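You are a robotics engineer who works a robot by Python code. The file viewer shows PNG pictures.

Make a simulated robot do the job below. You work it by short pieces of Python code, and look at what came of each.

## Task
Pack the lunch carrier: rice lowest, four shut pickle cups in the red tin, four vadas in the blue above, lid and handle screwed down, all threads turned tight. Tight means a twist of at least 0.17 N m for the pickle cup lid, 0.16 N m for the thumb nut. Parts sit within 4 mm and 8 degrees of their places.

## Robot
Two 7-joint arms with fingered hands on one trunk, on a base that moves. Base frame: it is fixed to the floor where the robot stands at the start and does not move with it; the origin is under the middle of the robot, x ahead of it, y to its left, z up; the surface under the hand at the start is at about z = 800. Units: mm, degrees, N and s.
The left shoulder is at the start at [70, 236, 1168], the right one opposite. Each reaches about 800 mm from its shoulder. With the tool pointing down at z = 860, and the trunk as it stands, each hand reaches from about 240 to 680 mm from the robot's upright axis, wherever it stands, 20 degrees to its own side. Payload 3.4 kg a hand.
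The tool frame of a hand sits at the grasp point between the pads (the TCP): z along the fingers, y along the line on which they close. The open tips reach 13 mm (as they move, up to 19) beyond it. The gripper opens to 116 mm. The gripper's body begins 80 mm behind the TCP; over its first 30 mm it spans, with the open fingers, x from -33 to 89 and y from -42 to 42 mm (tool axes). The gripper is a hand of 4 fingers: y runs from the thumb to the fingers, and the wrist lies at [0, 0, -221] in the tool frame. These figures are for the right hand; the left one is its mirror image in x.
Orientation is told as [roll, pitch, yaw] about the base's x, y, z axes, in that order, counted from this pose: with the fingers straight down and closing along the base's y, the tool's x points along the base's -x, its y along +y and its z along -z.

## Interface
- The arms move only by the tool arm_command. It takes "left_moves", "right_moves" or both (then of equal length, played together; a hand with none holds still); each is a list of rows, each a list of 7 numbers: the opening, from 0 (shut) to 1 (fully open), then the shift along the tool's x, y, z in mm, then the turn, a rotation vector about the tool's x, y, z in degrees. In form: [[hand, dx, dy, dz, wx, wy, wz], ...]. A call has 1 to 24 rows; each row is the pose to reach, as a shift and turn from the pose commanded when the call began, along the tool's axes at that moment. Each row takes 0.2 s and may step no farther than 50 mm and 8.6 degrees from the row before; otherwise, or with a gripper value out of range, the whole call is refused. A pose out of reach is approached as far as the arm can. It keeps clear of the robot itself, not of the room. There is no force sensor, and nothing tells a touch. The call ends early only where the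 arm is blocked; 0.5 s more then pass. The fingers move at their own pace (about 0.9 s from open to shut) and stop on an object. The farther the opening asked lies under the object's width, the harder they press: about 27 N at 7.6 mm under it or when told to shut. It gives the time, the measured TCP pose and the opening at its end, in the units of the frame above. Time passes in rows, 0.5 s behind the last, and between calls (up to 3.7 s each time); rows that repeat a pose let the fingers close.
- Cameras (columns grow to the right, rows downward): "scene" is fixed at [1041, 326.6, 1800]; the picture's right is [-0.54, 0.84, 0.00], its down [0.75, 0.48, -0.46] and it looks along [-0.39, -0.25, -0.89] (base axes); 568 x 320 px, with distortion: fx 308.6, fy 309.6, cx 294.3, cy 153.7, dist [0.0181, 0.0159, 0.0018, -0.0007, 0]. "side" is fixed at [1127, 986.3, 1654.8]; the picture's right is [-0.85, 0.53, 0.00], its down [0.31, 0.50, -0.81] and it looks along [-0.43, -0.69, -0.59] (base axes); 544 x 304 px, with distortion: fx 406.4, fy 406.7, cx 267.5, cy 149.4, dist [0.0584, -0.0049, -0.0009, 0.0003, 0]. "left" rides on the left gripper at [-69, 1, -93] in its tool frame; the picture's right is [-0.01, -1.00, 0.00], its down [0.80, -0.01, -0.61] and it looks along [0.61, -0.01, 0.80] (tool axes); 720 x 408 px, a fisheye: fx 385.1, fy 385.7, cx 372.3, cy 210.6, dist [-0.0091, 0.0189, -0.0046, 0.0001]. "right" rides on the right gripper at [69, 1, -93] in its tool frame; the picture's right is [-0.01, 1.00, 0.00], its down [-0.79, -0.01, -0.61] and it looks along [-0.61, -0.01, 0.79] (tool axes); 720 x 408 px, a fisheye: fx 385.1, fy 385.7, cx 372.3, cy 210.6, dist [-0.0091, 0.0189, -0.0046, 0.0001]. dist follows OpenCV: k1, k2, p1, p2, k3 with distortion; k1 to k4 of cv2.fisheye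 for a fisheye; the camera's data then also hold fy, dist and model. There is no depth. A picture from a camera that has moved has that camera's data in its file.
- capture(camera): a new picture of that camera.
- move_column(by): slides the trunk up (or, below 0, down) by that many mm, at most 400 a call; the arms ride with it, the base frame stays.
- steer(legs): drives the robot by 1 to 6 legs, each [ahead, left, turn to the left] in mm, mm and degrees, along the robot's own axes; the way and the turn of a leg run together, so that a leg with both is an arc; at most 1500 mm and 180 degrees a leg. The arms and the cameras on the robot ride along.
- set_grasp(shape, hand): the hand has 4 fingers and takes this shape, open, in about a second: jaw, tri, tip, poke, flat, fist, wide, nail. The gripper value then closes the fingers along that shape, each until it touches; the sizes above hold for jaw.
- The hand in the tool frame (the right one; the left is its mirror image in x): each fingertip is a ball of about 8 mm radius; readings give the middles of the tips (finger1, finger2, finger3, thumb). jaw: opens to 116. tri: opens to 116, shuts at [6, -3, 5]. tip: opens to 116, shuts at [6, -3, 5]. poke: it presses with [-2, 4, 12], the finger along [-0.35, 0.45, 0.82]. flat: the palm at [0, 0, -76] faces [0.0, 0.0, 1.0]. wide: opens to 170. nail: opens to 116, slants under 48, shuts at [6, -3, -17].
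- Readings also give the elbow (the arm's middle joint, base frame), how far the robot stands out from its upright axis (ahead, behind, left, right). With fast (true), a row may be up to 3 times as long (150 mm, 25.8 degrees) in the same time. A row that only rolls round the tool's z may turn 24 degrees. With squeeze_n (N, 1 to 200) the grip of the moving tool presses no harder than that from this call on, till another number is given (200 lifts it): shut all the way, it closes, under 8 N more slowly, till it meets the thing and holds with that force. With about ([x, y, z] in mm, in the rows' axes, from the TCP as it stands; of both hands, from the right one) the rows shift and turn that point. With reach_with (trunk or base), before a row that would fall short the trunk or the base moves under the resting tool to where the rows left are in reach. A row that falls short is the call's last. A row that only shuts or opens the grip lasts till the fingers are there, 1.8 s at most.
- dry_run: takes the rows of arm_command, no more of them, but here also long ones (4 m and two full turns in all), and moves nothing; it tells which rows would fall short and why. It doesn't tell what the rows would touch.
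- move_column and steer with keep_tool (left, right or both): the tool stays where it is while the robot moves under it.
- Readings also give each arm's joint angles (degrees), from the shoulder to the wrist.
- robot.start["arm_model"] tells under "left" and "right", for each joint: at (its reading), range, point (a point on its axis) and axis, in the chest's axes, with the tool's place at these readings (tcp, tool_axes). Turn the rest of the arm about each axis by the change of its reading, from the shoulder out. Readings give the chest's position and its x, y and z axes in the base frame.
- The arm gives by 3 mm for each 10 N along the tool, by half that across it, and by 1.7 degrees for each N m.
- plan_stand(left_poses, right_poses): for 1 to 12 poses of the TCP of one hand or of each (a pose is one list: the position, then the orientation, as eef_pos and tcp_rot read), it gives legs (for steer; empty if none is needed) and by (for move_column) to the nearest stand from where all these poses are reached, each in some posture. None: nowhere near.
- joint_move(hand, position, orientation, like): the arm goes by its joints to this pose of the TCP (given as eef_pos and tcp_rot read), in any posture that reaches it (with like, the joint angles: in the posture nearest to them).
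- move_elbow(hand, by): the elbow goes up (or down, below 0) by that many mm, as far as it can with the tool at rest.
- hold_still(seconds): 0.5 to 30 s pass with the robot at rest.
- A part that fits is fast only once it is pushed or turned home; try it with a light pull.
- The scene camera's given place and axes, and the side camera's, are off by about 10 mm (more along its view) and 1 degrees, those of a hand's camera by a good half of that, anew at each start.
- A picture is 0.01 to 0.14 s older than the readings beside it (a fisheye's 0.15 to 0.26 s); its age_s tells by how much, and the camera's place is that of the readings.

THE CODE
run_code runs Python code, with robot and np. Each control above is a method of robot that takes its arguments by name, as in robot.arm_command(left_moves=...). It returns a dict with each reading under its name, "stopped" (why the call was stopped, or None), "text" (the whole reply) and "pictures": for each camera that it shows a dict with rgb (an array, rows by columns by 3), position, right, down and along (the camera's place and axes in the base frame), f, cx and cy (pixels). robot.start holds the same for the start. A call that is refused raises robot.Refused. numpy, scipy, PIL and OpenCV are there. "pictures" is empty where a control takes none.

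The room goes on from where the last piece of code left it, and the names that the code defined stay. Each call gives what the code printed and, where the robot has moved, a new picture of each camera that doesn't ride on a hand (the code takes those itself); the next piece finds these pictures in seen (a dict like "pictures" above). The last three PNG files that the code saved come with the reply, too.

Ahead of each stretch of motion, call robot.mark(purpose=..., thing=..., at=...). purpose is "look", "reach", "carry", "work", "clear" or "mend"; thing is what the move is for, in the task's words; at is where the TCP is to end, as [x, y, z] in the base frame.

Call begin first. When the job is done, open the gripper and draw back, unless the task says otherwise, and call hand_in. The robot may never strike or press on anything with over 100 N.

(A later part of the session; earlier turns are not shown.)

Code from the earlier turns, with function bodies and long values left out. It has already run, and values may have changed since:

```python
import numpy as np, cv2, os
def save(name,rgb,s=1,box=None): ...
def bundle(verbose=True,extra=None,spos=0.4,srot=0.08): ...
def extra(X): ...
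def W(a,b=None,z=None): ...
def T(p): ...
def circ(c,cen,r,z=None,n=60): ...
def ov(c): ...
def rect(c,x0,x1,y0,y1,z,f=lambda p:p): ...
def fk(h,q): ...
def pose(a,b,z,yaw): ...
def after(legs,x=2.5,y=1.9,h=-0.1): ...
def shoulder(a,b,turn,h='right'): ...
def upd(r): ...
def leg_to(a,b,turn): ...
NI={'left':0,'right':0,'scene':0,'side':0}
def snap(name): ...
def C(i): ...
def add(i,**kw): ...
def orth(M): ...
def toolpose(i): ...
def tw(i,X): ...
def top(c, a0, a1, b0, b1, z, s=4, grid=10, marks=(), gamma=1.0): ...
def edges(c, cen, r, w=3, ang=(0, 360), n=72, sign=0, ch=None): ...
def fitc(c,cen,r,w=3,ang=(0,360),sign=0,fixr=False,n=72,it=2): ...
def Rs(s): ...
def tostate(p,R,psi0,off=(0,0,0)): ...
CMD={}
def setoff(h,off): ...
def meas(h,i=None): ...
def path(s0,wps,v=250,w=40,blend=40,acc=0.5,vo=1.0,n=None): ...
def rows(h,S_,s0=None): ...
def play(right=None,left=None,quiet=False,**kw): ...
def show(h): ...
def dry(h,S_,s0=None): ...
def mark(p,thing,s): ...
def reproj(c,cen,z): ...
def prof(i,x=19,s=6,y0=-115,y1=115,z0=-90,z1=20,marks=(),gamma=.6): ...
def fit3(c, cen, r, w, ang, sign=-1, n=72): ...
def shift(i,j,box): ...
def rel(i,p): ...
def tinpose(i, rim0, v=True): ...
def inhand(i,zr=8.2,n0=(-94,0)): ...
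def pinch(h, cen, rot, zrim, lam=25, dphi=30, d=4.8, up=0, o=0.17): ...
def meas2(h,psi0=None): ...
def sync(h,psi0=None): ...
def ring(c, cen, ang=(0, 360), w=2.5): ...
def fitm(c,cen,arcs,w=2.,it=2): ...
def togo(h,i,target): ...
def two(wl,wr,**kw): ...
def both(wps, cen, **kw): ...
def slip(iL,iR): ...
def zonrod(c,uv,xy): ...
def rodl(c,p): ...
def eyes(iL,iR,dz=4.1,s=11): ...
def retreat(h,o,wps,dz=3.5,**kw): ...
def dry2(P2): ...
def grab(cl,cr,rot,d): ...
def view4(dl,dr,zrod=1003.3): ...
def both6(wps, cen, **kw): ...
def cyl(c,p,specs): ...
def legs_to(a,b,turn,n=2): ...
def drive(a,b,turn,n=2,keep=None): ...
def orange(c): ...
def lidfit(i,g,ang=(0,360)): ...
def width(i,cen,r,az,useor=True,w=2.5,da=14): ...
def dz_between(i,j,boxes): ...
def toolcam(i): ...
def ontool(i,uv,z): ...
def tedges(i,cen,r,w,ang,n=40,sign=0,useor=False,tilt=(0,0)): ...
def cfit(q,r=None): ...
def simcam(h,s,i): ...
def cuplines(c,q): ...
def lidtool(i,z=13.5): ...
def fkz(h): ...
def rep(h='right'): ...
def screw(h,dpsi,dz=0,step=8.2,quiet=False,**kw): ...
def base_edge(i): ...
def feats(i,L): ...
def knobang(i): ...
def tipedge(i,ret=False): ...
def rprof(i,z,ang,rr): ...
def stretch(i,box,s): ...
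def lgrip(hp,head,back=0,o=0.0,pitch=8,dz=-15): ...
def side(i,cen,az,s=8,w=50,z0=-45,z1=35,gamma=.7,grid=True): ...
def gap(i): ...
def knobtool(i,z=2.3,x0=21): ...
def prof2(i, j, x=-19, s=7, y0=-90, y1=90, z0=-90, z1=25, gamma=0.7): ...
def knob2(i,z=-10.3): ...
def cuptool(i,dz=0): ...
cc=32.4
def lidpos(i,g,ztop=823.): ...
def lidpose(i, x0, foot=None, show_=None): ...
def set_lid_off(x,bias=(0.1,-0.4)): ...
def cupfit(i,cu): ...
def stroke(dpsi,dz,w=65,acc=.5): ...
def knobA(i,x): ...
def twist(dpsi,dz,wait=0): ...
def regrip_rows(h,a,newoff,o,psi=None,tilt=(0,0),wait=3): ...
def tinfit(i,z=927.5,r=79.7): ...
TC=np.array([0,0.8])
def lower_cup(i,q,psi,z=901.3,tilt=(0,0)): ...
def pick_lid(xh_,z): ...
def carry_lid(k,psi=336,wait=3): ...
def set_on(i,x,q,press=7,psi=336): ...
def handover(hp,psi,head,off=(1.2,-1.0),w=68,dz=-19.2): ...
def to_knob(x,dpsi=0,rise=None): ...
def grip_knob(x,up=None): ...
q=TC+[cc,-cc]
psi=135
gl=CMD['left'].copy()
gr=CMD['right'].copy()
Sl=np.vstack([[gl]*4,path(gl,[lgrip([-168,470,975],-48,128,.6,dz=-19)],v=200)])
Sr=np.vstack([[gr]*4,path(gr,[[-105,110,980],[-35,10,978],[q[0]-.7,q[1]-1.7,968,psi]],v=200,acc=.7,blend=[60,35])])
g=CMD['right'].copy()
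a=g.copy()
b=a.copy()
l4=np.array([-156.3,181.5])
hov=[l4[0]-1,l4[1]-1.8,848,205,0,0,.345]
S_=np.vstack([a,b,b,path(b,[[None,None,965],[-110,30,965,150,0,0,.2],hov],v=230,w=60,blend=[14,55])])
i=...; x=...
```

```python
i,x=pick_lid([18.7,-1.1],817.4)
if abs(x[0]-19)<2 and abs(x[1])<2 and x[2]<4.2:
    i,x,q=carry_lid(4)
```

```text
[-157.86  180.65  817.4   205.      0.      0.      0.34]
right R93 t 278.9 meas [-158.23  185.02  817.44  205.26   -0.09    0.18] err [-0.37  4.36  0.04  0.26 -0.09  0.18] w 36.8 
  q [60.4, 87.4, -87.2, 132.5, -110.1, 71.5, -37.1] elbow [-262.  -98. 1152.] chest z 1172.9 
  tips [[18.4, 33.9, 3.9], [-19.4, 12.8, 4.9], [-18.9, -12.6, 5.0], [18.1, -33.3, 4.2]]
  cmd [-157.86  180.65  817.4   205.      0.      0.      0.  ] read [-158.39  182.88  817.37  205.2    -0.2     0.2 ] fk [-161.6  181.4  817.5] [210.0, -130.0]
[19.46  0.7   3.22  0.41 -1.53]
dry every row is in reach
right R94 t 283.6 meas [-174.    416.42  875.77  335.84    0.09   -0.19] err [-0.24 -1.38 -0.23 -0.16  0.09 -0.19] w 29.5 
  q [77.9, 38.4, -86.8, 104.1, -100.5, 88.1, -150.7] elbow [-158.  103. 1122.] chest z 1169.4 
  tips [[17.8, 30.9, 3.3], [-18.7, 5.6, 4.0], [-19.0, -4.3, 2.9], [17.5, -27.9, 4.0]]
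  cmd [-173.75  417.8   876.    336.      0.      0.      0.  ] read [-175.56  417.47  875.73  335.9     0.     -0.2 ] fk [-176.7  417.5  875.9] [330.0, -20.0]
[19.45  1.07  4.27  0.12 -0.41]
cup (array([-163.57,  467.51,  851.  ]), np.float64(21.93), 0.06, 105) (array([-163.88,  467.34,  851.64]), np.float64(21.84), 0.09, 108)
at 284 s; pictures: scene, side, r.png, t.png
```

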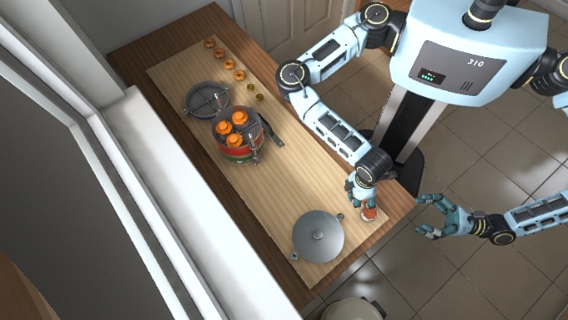

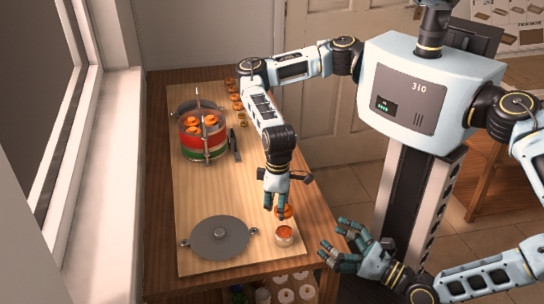

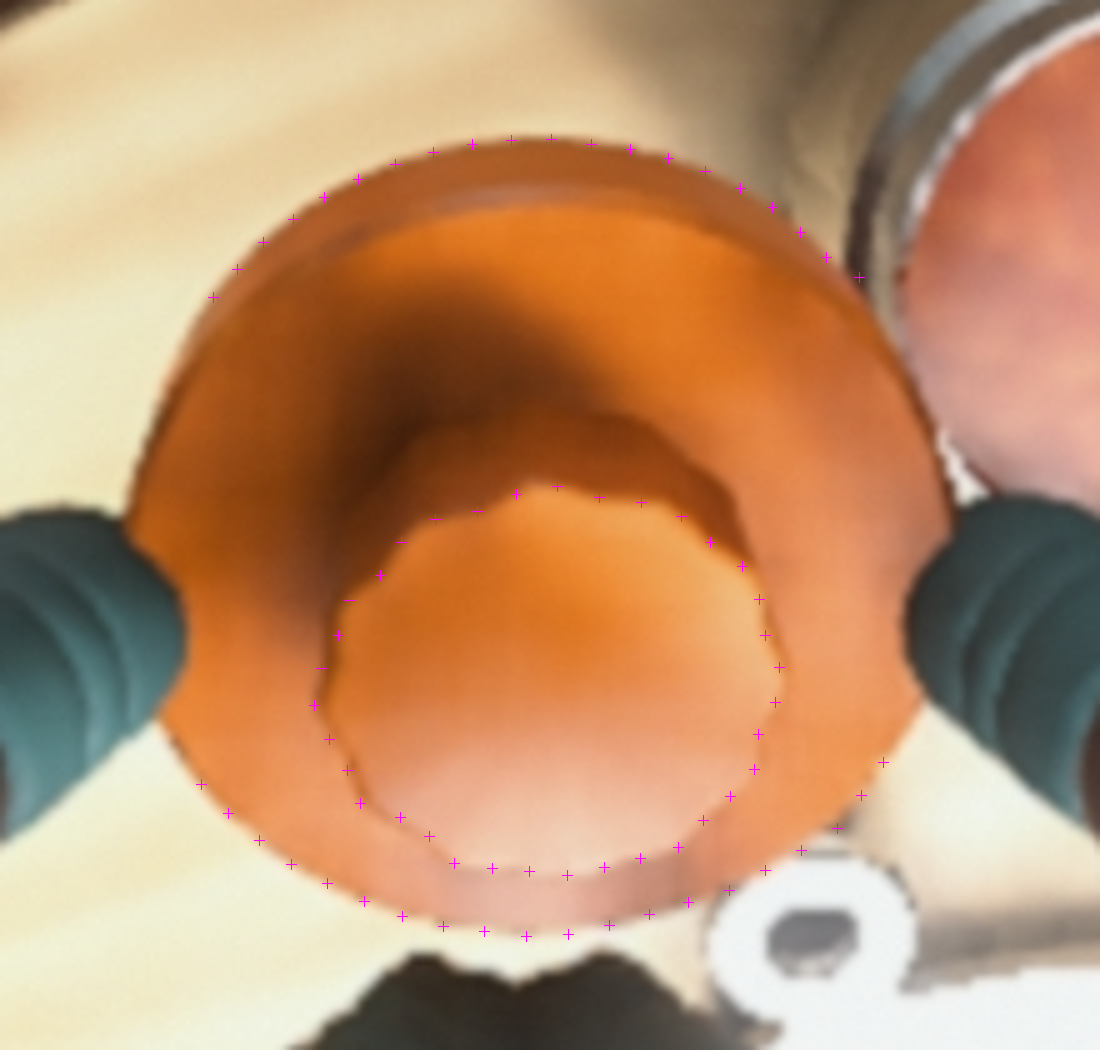

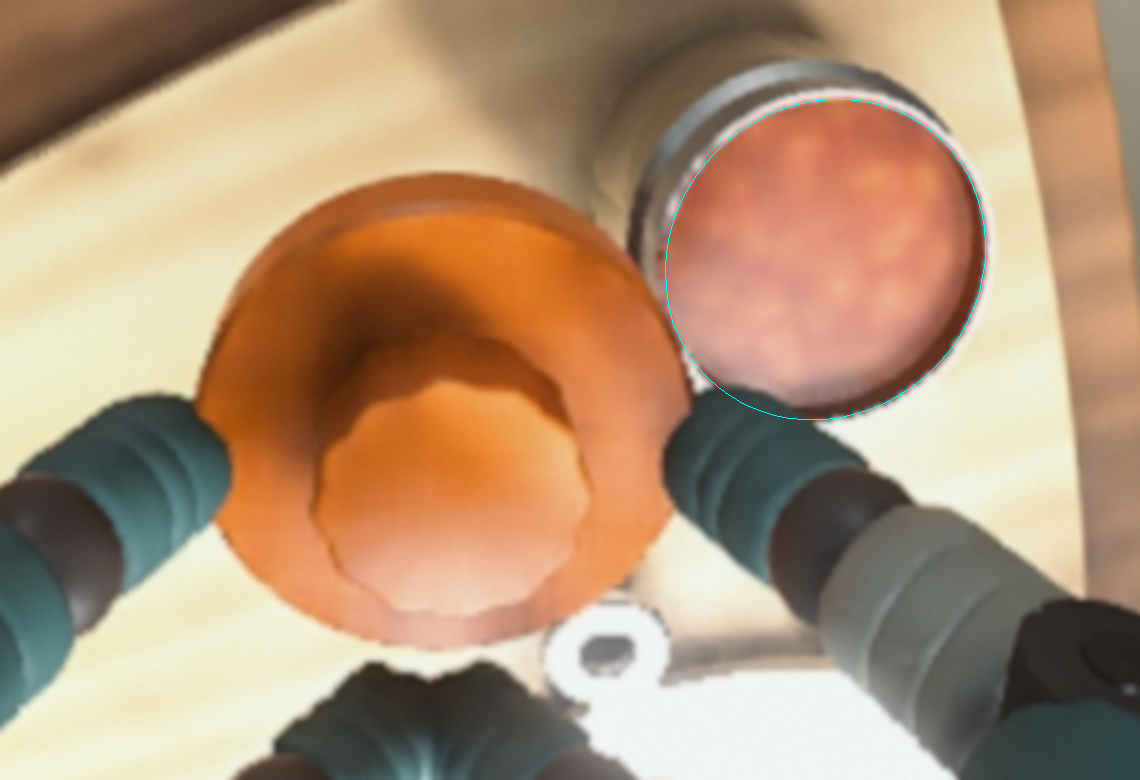

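```python
i,x=set_on(i,x,q,press=8.5)
```

```text
[-163.65  468.73  840.78  336.      0.      0.      0.  ]
right R95 t 285.3 meas [-164.74  470.97  849.44  335.93   -0.21    0.1 ] err [-1.09  2.24  8.67 -0.07 -0.21  0.1 ] w 29.6 
  q [76.5, 27.2, -88.0, 89.3, -102.0, 85.4, -153.9] elbow [-167.  157. 1112.] chest z 1170.4 
  tips [[17.8, 30.9, 3.3], [-18.7, 5.6, 4.0], [-19.0, -4.3, 2.9], [18.0, -29.2, 2.4]]
  cmd [-163.65  468.73  840.78  336.      0.      0.      0.  ] read [-166.23  470.52  847.54  335.9    -0.3    -0.  ] fk [-167.   468.9  848.9] [350.0, -10.0]
[19.82  0.86  3.24  0.29  0.31]
at 285 s; pictures: scene, side, r.png, l.png
```

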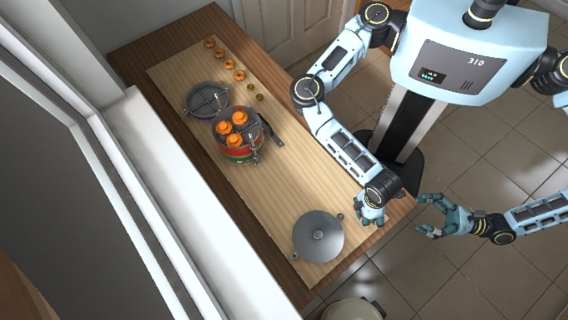

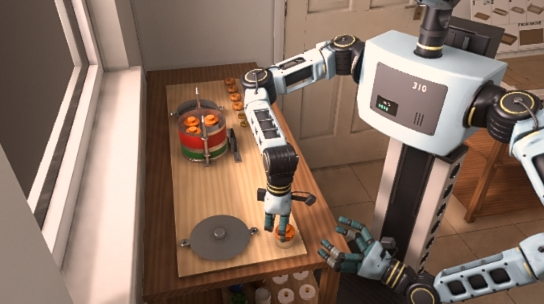

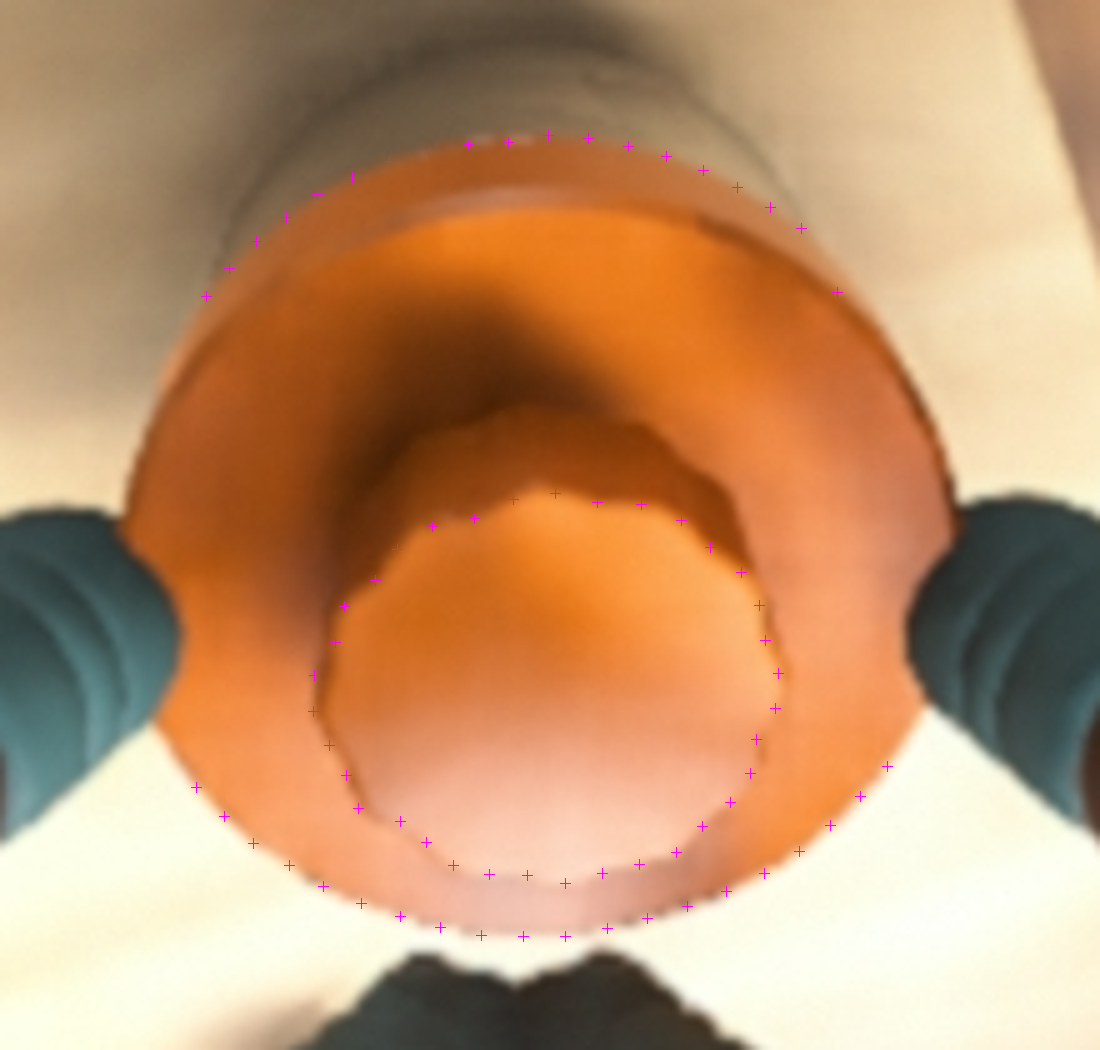

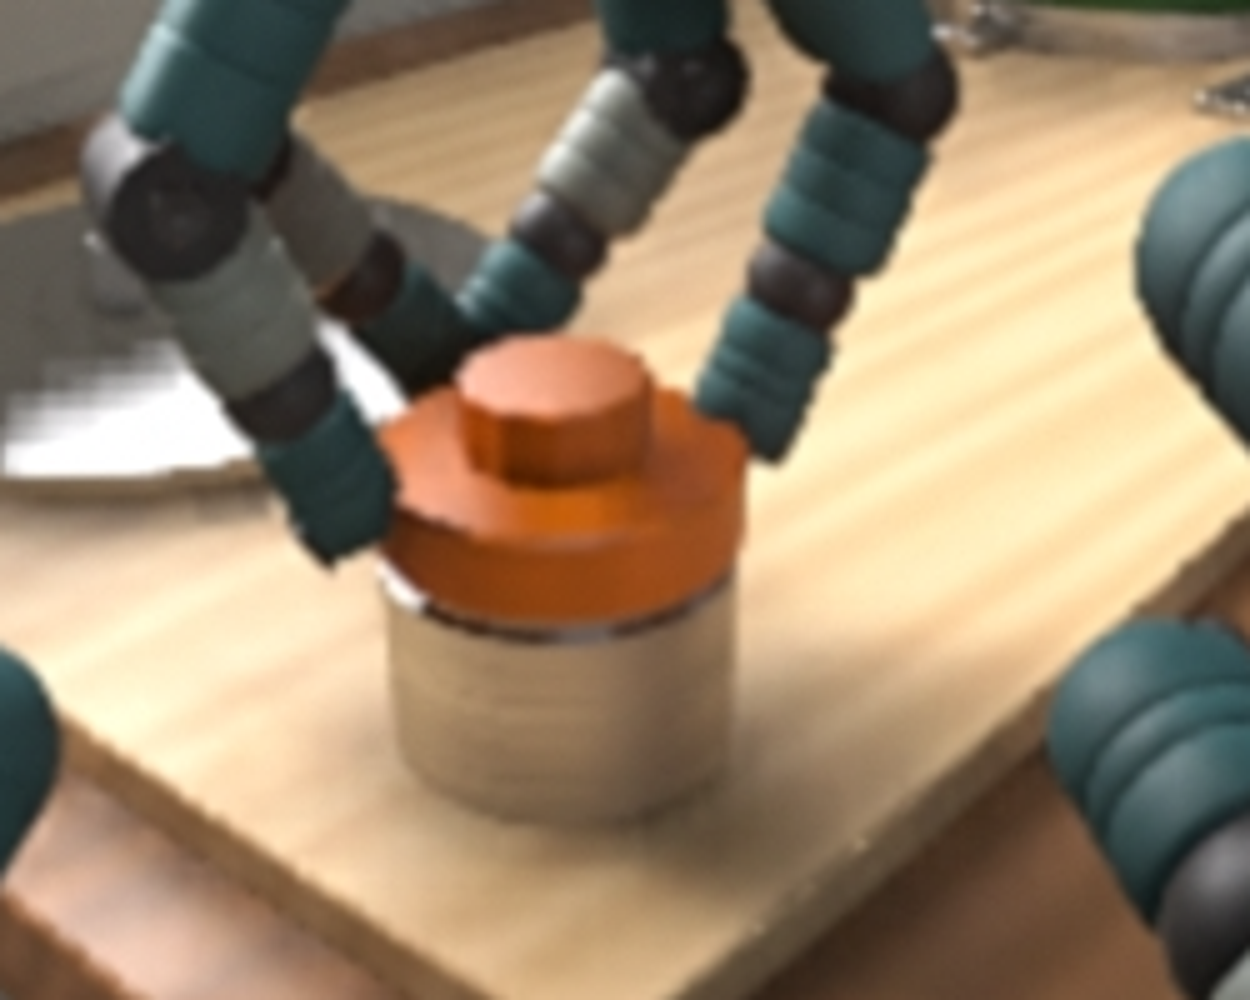

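```python
mark('work','pickle cup lid',CMD['right'])
i=stroke(304,-5.0,w=68)
x=lidpose(i,x-[0,0,2,0,0],foot=42.5,show_='r.png')[0]; print(x,knobA(i,x))
j=snap('left'); save('l.png',C(j)['rgb'],5,(250,100,500,300))
```

```text
dry every row is in reach
right R96 t 291.3 meas [-161.85  470.84  844.21   32.18   -0.07    0.26] err [ 1.8   2.11  8.43  0.18 -0.07  0.26] w 29.9 
  q [55.9, 17.2, -60.2, 83.5, -124.8, 101.9, 141.3] elbow [-206.  185. 1035.] chest z 1171.4 
  tips [[19.5, 31.3, 4.5], [-18.7, 5.6, 4.0], [-19.0, -4.3, 2.9], [18.1, -27.8, 3.3]]
  cmd [-163.65  468.73  835.78   32.      0.      0.      0.  ] read [-165.59  469.94  843.97   32.3    -0.2     0.4 ] fk [-166.1  471.1  845. ] [50.0, -320.0]
[20.72  1.11  1.9  -0.15  0.21] (np.float64(-5.7), np.float64(0.132))
at 291 s; pictures: scene, side, r.png, l.png
```

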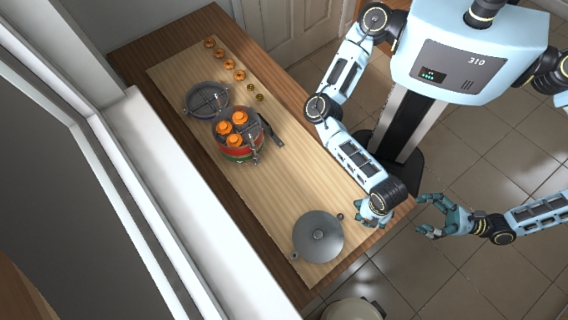

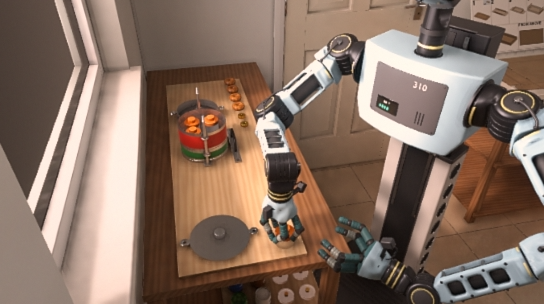

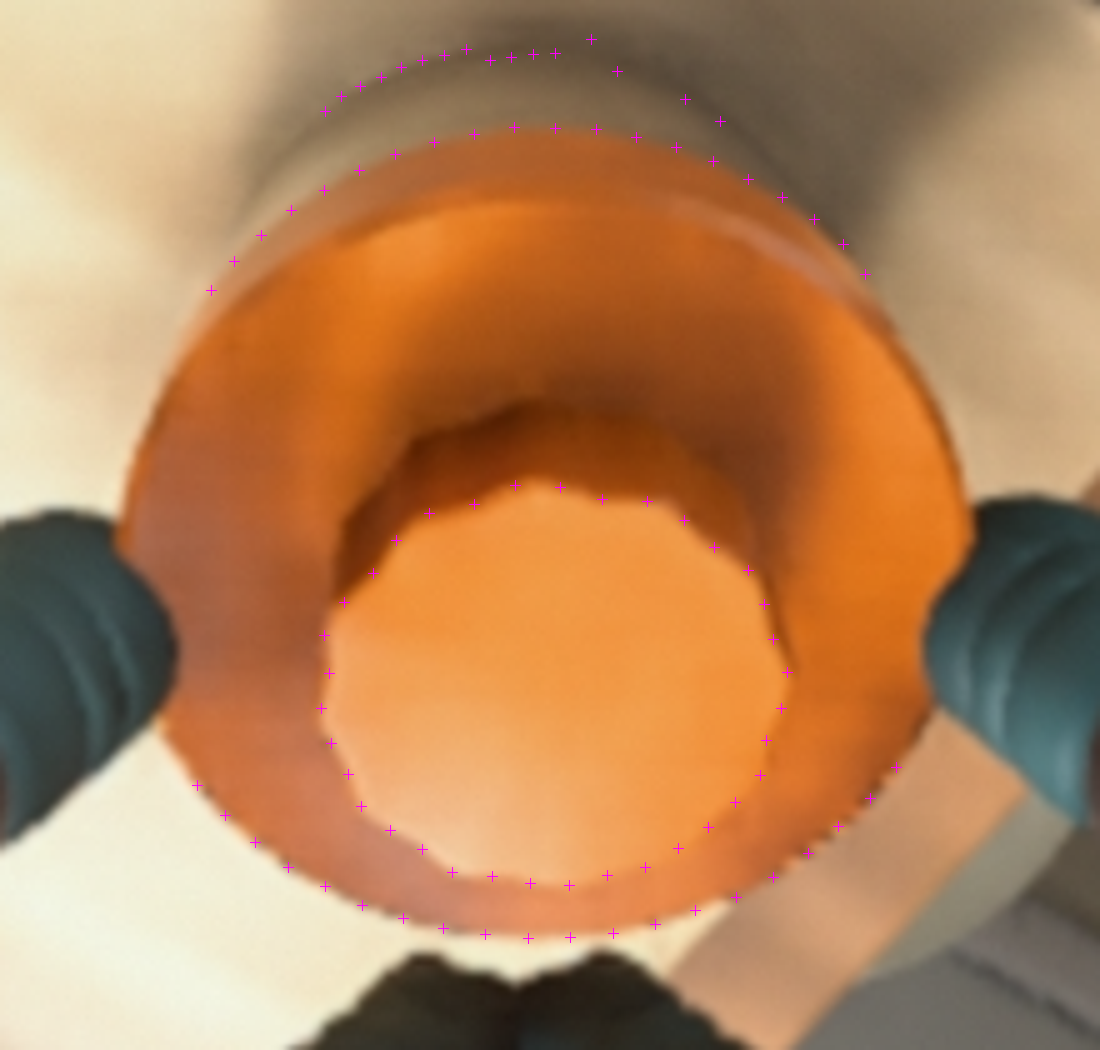

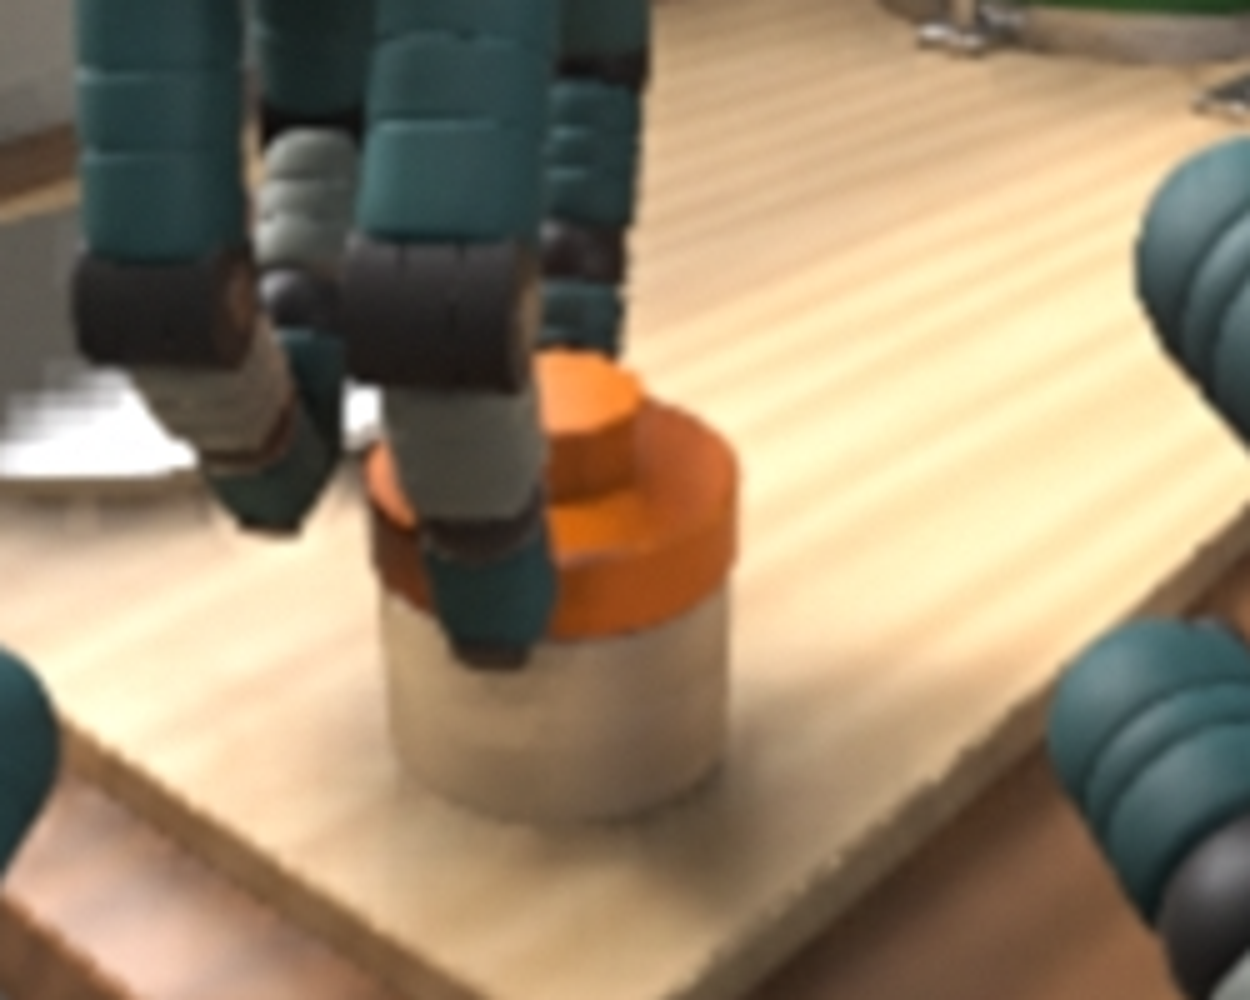

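```python
g=CMD['right'].copy(); g[2]+=4.2; g[:3]=T(W(g[:3])+Rs(g)@[.8,0,0])
r=play(right=[g,g],squeeze_n=3); i='R%d'%NI['right']; x=lidpose(i,x-[0,0,3,0,0],foot=42.5)[0]; print(x)
r=play(right=[g],squeeze_n=200); rep(); i='R%d'%NI['right']; x=lidpose(i,x,foot=42.5,show_='r.png')[0]; print(x,knobA(i,x))
```

```text
right R97 t 292.3 meas [-162.98  471.48  844.34   32.28   -0.13    0.11] err [ 1.35  3.17  4.36  0.28 -0.13  0.11] w 29.8 
  q [55.7, 17.4, -60.2, 84.4, -124.9, 102.0, 141.9] elbow [-204.  185. 1034.] chest z 1171.1 
  tips [[18.9, 33.9, 3.6], [-18.9, 6.4, 5.4], [-18.8, -6.4, 4.4], [17.4, -30.5, 4.3]]
[20.62  1.07  1.79 -0.32  0.27]
right R98 t 293.0 meas [-163.7   469.75  841.4    31.99   -0.18    0.04] err [ 0.63  1.44  1.42 -0.01 -0.18  0.04] w 29.2 
  q [55.4, 17.6, -60.2, 84.6, -125.0, 101.7, 142.0] elbow [-203.  183. 1031.] chest z 1169.7 
  tips [[18.5, 31.8, 4.4], [-19.1, 3.6, 4.0], [-19.2, -5.0, 3.7], [17.8, -29.3, 4.1]]
  cmd [-164.33  468.31  839.98   32.      0.      0.      0.  ] read [-164.74  471.01  843.17   32.     -0.3     0.1 ] fk [-166.3  470.4  841.2] [50.0, -320.0]
[21.32  1.49 -0.7  -0.11  0.43] (np.float64(-4.7), np.float64(0.147))
at 293 s; pictures: scene, side, r.png
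```

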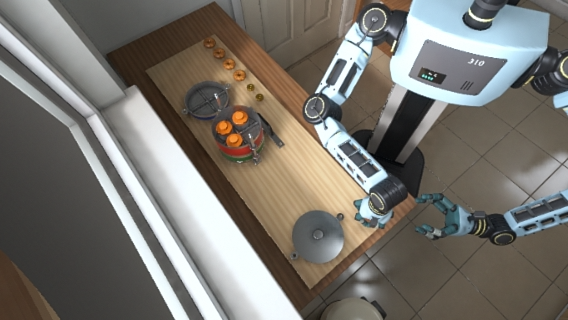

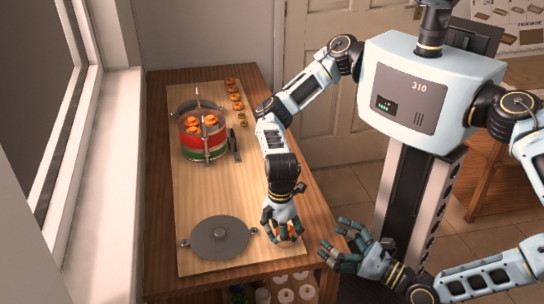

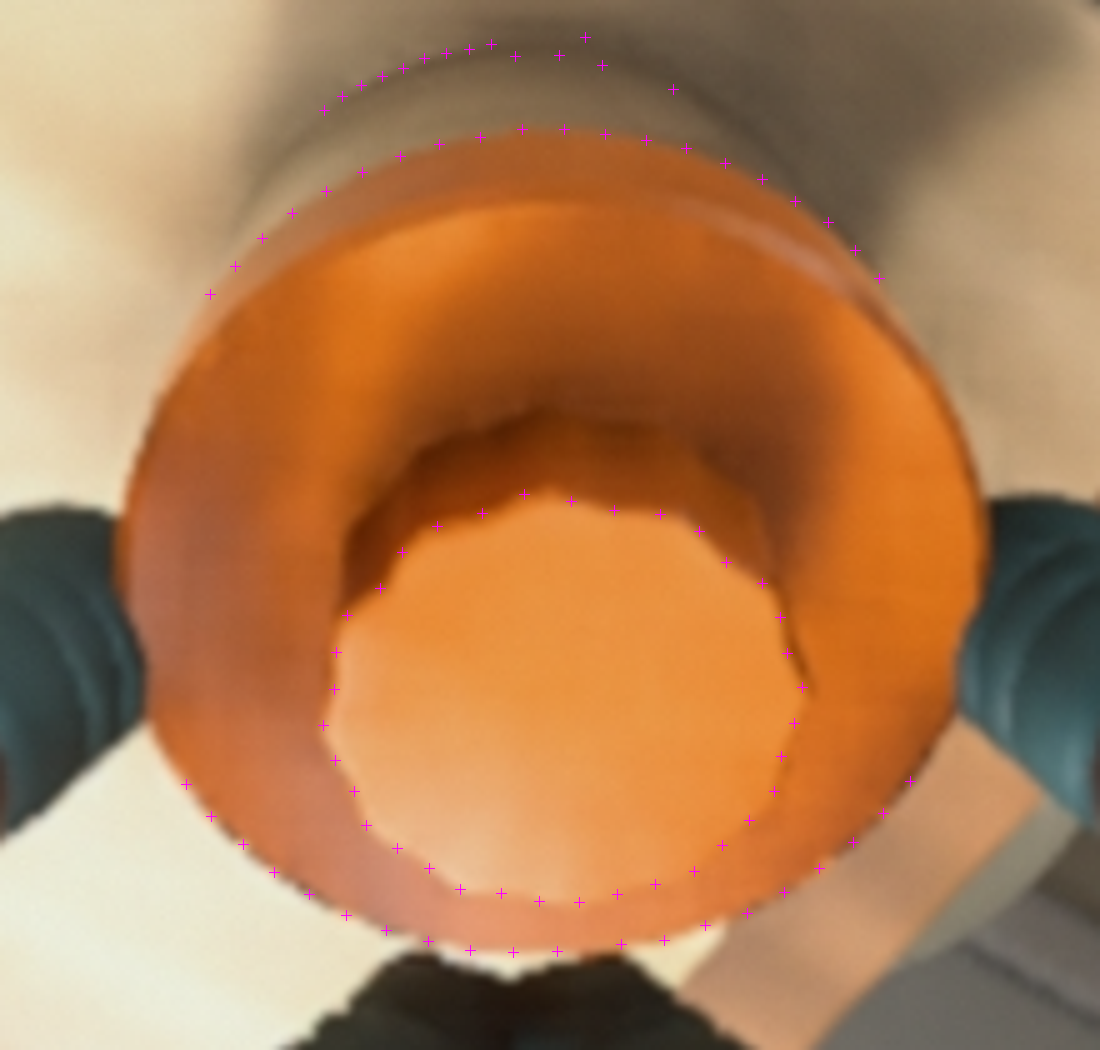

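```python
setoff('right',(21.2,1.3,9.3))
i,j=handover([-168,466,975],122,-48,off=(1.2,-.5),dz=-19.5)
x=lidpose(i,x,foot=42.5)[0]; a0=knobA(i,x)[0]; print(x,a0,gap(j)); save('l.png',C(j)['rgb'],2); save('r.png',C(i)['rgb'],2)
```

```text
10 5 17
dry every row is in reach
right R99 t 298.5 meas [-165.99  467.22  974.45  121.7     0.33   -0.06] err [ 2.01  1.22 -0.55 -0.3   0.33 -0.06] w 29.0 
  q [83.1, 21.8, -76.2, 92.4, -96.4, 101.3, 67.0] elbow [-165.  181. 1149.] chest z 1173.5 
  tips [[18.5, 31.8, 4.4], [-19.1, 3.6, 4.0], [-19.2, -5.0, 3.7], [17.5, -27.5, 4.0]]
left L50 t 298.5 meas [-167.96  467.51  955.46  -48.17    0.2   -97.78] err [-1.16  2.01 -0.04 -0.17  0.2   0.22] w 28.6 
  q [62.4, 35.7, -103.1, 89.5, -139.3, -38.6, -68.4] elbow [-551.  751. 1058.] chest z 1173.5 
  tips [[-18.9, 27.9, 4.4], [19.4, 4.8, 3.8], [18.7, -4.3, 3.4], [-18.5, -28.8, 4.8]]
  cmd [-168.  466.  975.  122.    0.    0.    0.] read [-168.55  467.32  975.    121.8     0.2    -0.  ] fk [-172.3  466.2  974.9] [110.0, -230.0]
[22.37  1.65 -0.56  0.75 -1.96] -5.3 (np.float64(136.5), np.float64(124.77), np.float64(135.02), np.float64(236.15))
at 299 s; pictures: scene, side, l.png, r.png
```

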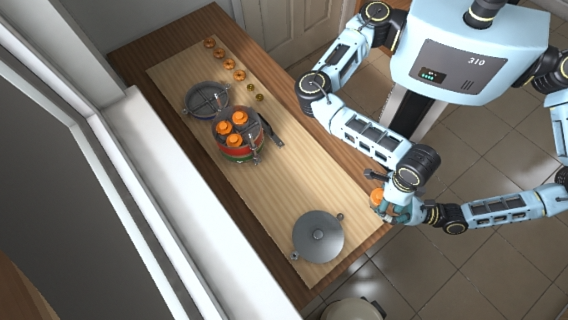

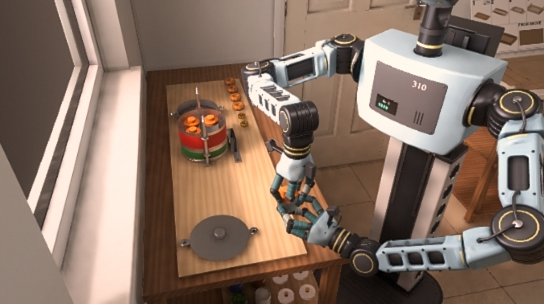

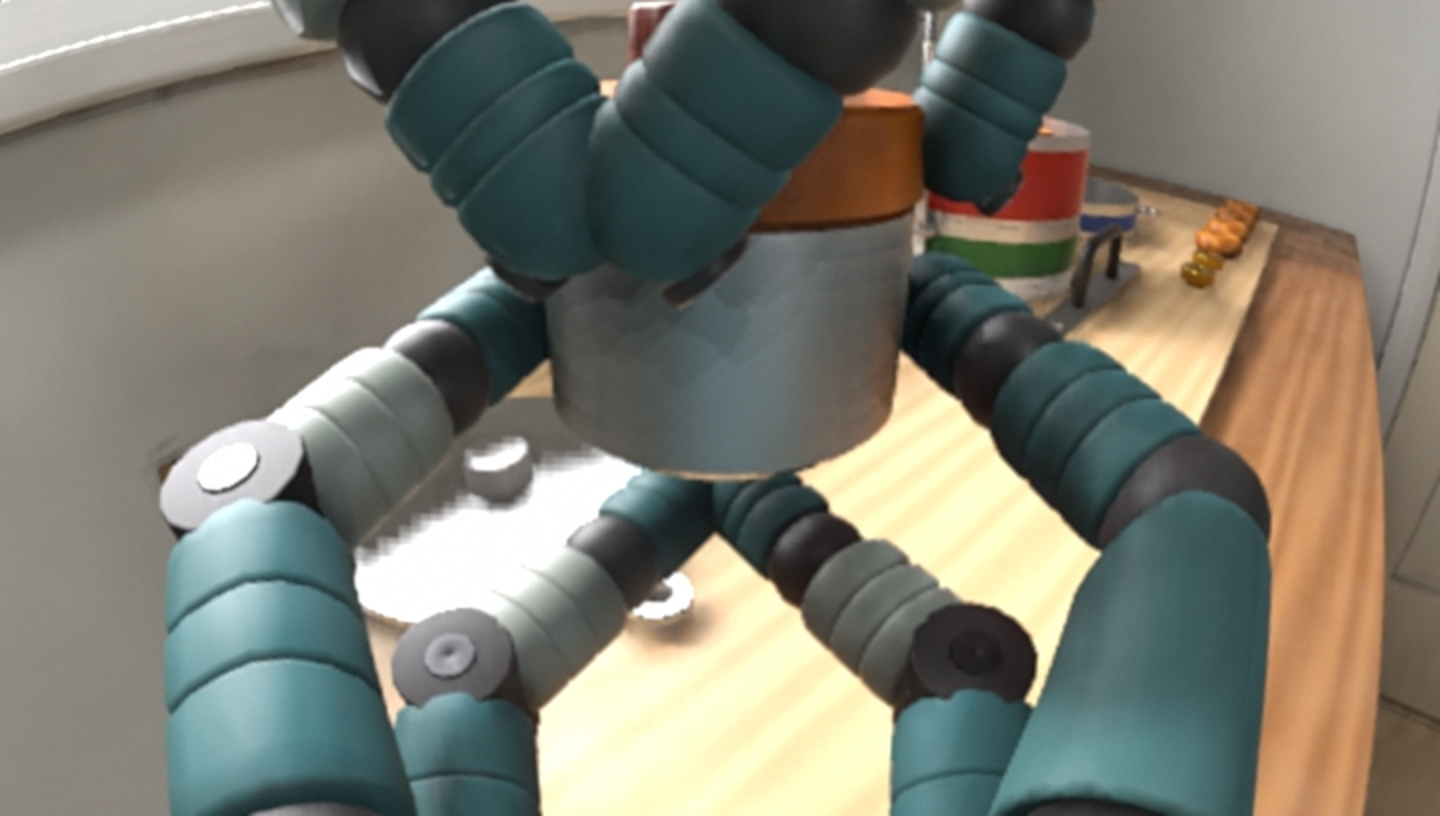

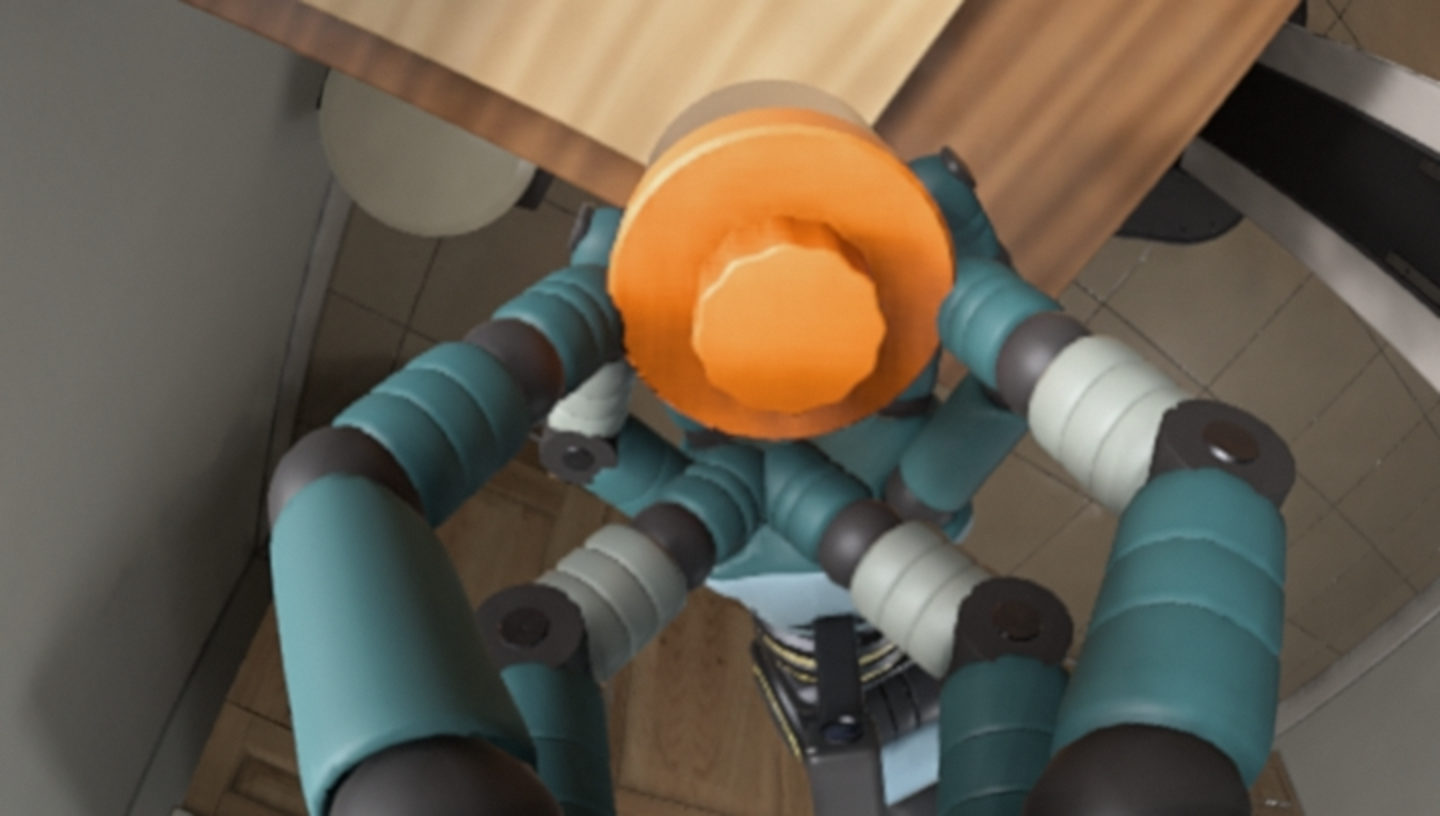

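```python
setoff('right',(21.8,1.5,9.0))
g=CMD['right'].copy(); m=g.copy(); m[3]-=66; m[2]-=.8; e=g.copy(); e[3]-=86; e[2]-=1.8; e[:3]=T(W(e[:3])+Rs(e)@[2,0,0])
mark('work','pickle cup lid',e)
r=play(right=path(g,[m,e],w=40,acc=.3,blend=0)); rep(); show('left'); i='R%d'%NI['right']; j='L%d'%NI['left']
x=lidpose(i,x,foot=42.5,show_='t.png')[0]; print(x,a0,knobA(i,x),gap(j)); save('l.png',C(j)['rgb'],2)
```

```text
right R100 t 301.7 meas [-166.88  467.04  974.6    36.32    0.23   -0.25] err [ 2.59  2.83  1.1   0.32  0.23 -0.25] w 27.2 
  q [81.1, 22.9, -73.4, 88.8, -99.1, 102.7, 146.9] elbow [-165.  180. 1141.] chest z 1173.5 
  tips [[18.6, 30.6, 4.3], [-19.1, 3.6, 4.0], [-19.2, -5.0, 3.7], [16.9, -27.0, 2.5]]
  cmd [-169.47  464.21  973.5    36.      0.      0.      0.  ] read [-168.07  467.2   972.58   36.3     0.1    -0.3 ] fk [-171.4  466.3  973.4] [20.0, -320.0]
left L51 t 301.7 meas [-169.98  463.86  954.44  -49.76   -1.08  -97.94] err [-3.18 -1.64 -1.06 -1.76 -1.08  0.06] w 29.0 
  q [62.5, 35.5, -103.5, 89.4, -140.0, -39.2, -68.6] elbow [-554.  748. 1058.] chest z 1173.5 
  tips [[-19.0, 26.7, 4.9], [19.4, 4.8, 3.8], [18.7, -4.3, 3.4], [-17.9, -32.4, 3.3]]
[26.32  3.16 -3.55  3.23 -2.65] -5.3 (np.float64(-10.8), np.float64(0.03)) (np.float64(118.83), np.float64(116.89), np.float64(119.91), np.float64(238.33))
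at 302 s; pictures: scene, side, t.png, l.png
```

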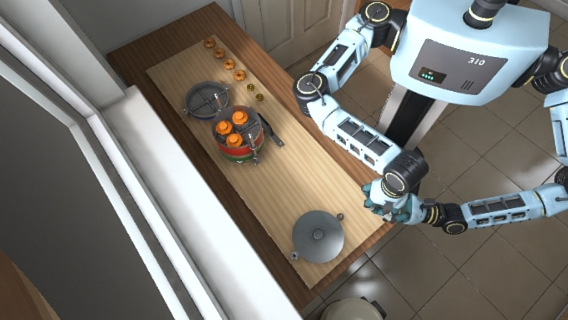

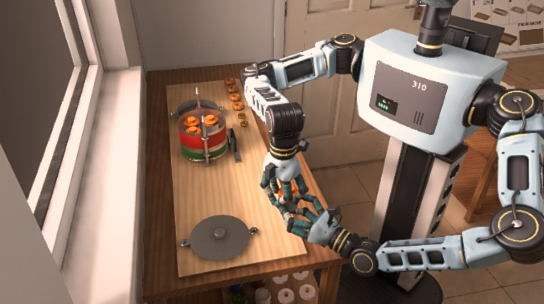

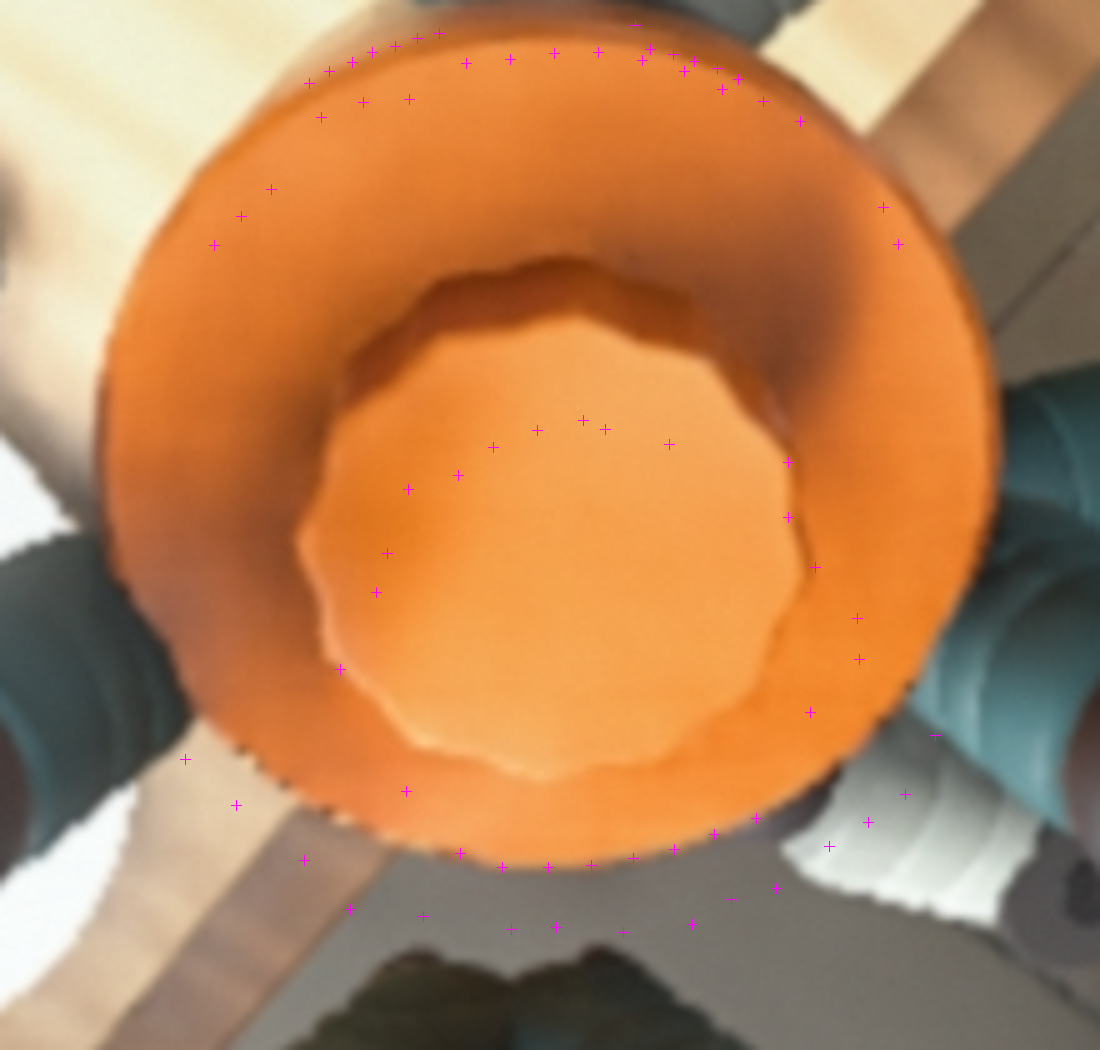

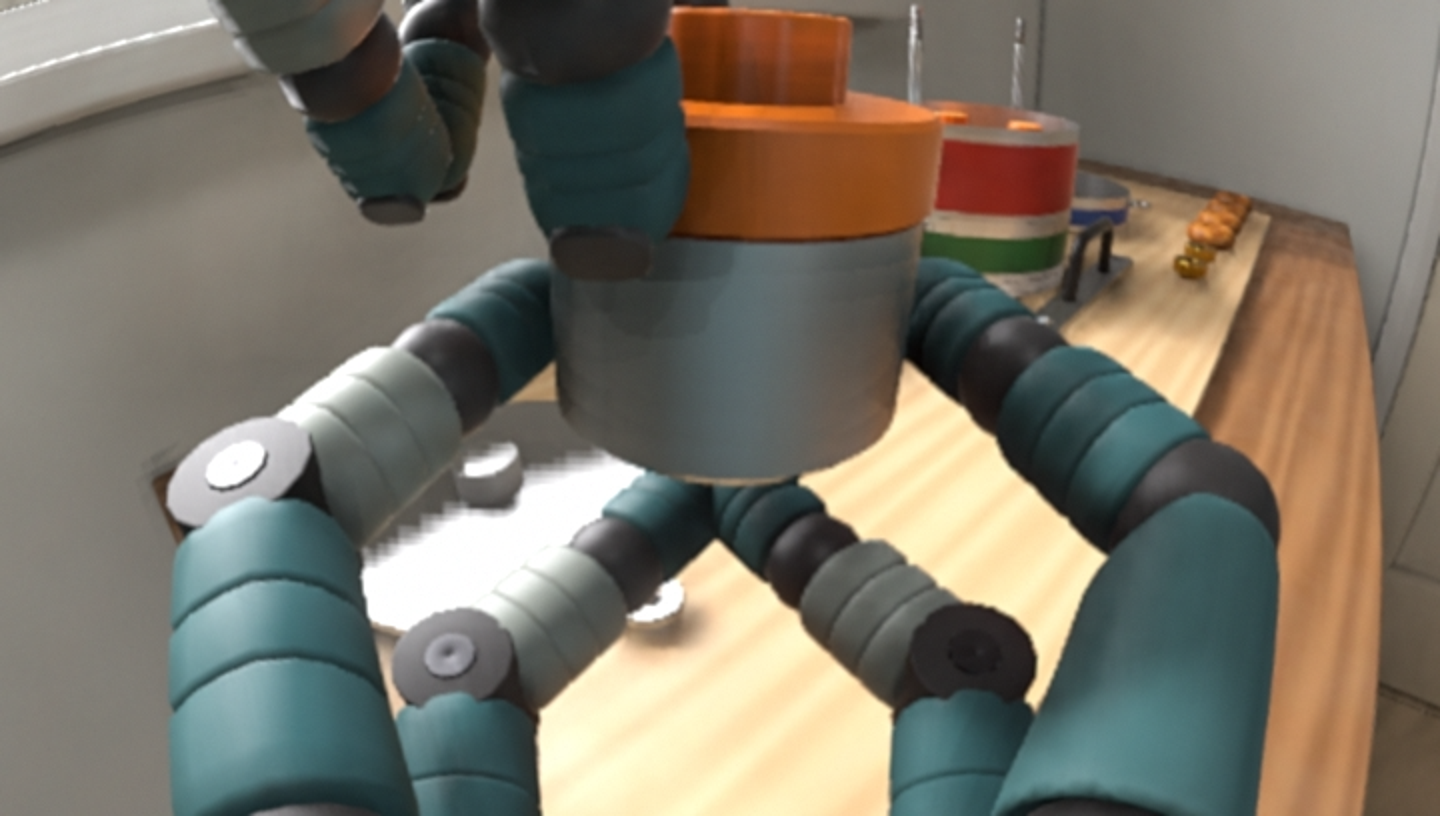

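```python
g=CMD['right'].copy(); a=g.copy(); a[6]=.36; b=a.copy(); b[:3]=T(W(a[:3])+Rs(a)@[3.2,1.2,0]); b[3]+=14
mark('mend','pickle cup lid',b)
r=play(right=[a,a,a,(a+b)/2,b]); setoff('right',(18.7,0,9.0)); rep(); show('left'); i='R%d'%NI['right']; j='L%d'%NI['left']
x=lidpose(i,[20,0,-1,0,0],foot=42.5,show_='t.png')[0]; x=lidpose(i,x,foot=42.5,show_='t.png')[0]; print(x,knobA(i,x),gap(j)); save('l.png',C(j)['rgb'],2)
```

```text
right R101 t 304.3 meas [-171.61  463.23  973.15   50.1     0.11    0.06] err [ 1.15 -0.07 -0.35  0.1   0.11  0.06] w 61.3 
  q [81.3, 22.5, -74.0, 89.5, -98.4, 102.4, 134.5] elbow [-162.  183. 1143.] chest z 1173.5 
  tips [[19.3, 38.3, 5.6], [-18.6, 37.7, 4.8], [-19.4, -37.8, 4.7], [18.9, -39.3, 3.3]]
  cmd [-169.62  464.71  973.5    50.      0.      0.      0.36] read [-169.37  467.69  971.67   50.2    -0.      0.2 ] fk [-173.2  465.9  972.4] [40.0, -300.0]
left L52 t 304.3 meas [-168.18  465.57  954.18  -47.98    0.25  -97.91] err [-1.38  0.07 -1.32  0.02  0.25  0.09] w 28.8 
  q [62.1, 35.7, -102.9, 89.6, -139.2, -38.5, -68.8] elbow [-550.  755. 1056.] chest z 1173.5 
  tips [[-19.0, 26.7, 4.9], [19.4, 4.8, 3.8], [18.7, -4.3, 3.4], [-18.7, -30.6, 2.8]]
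[20.68 -1.1  -2.83 -0.41 -2.23] (np.float64(12.8), np.float64(0.123)) (np.float64(113.0), np.float64(116.62), np.float64(138.16), np.float64(238.07))
at 304 s; pictures: scene, side, t.png, l.png
```

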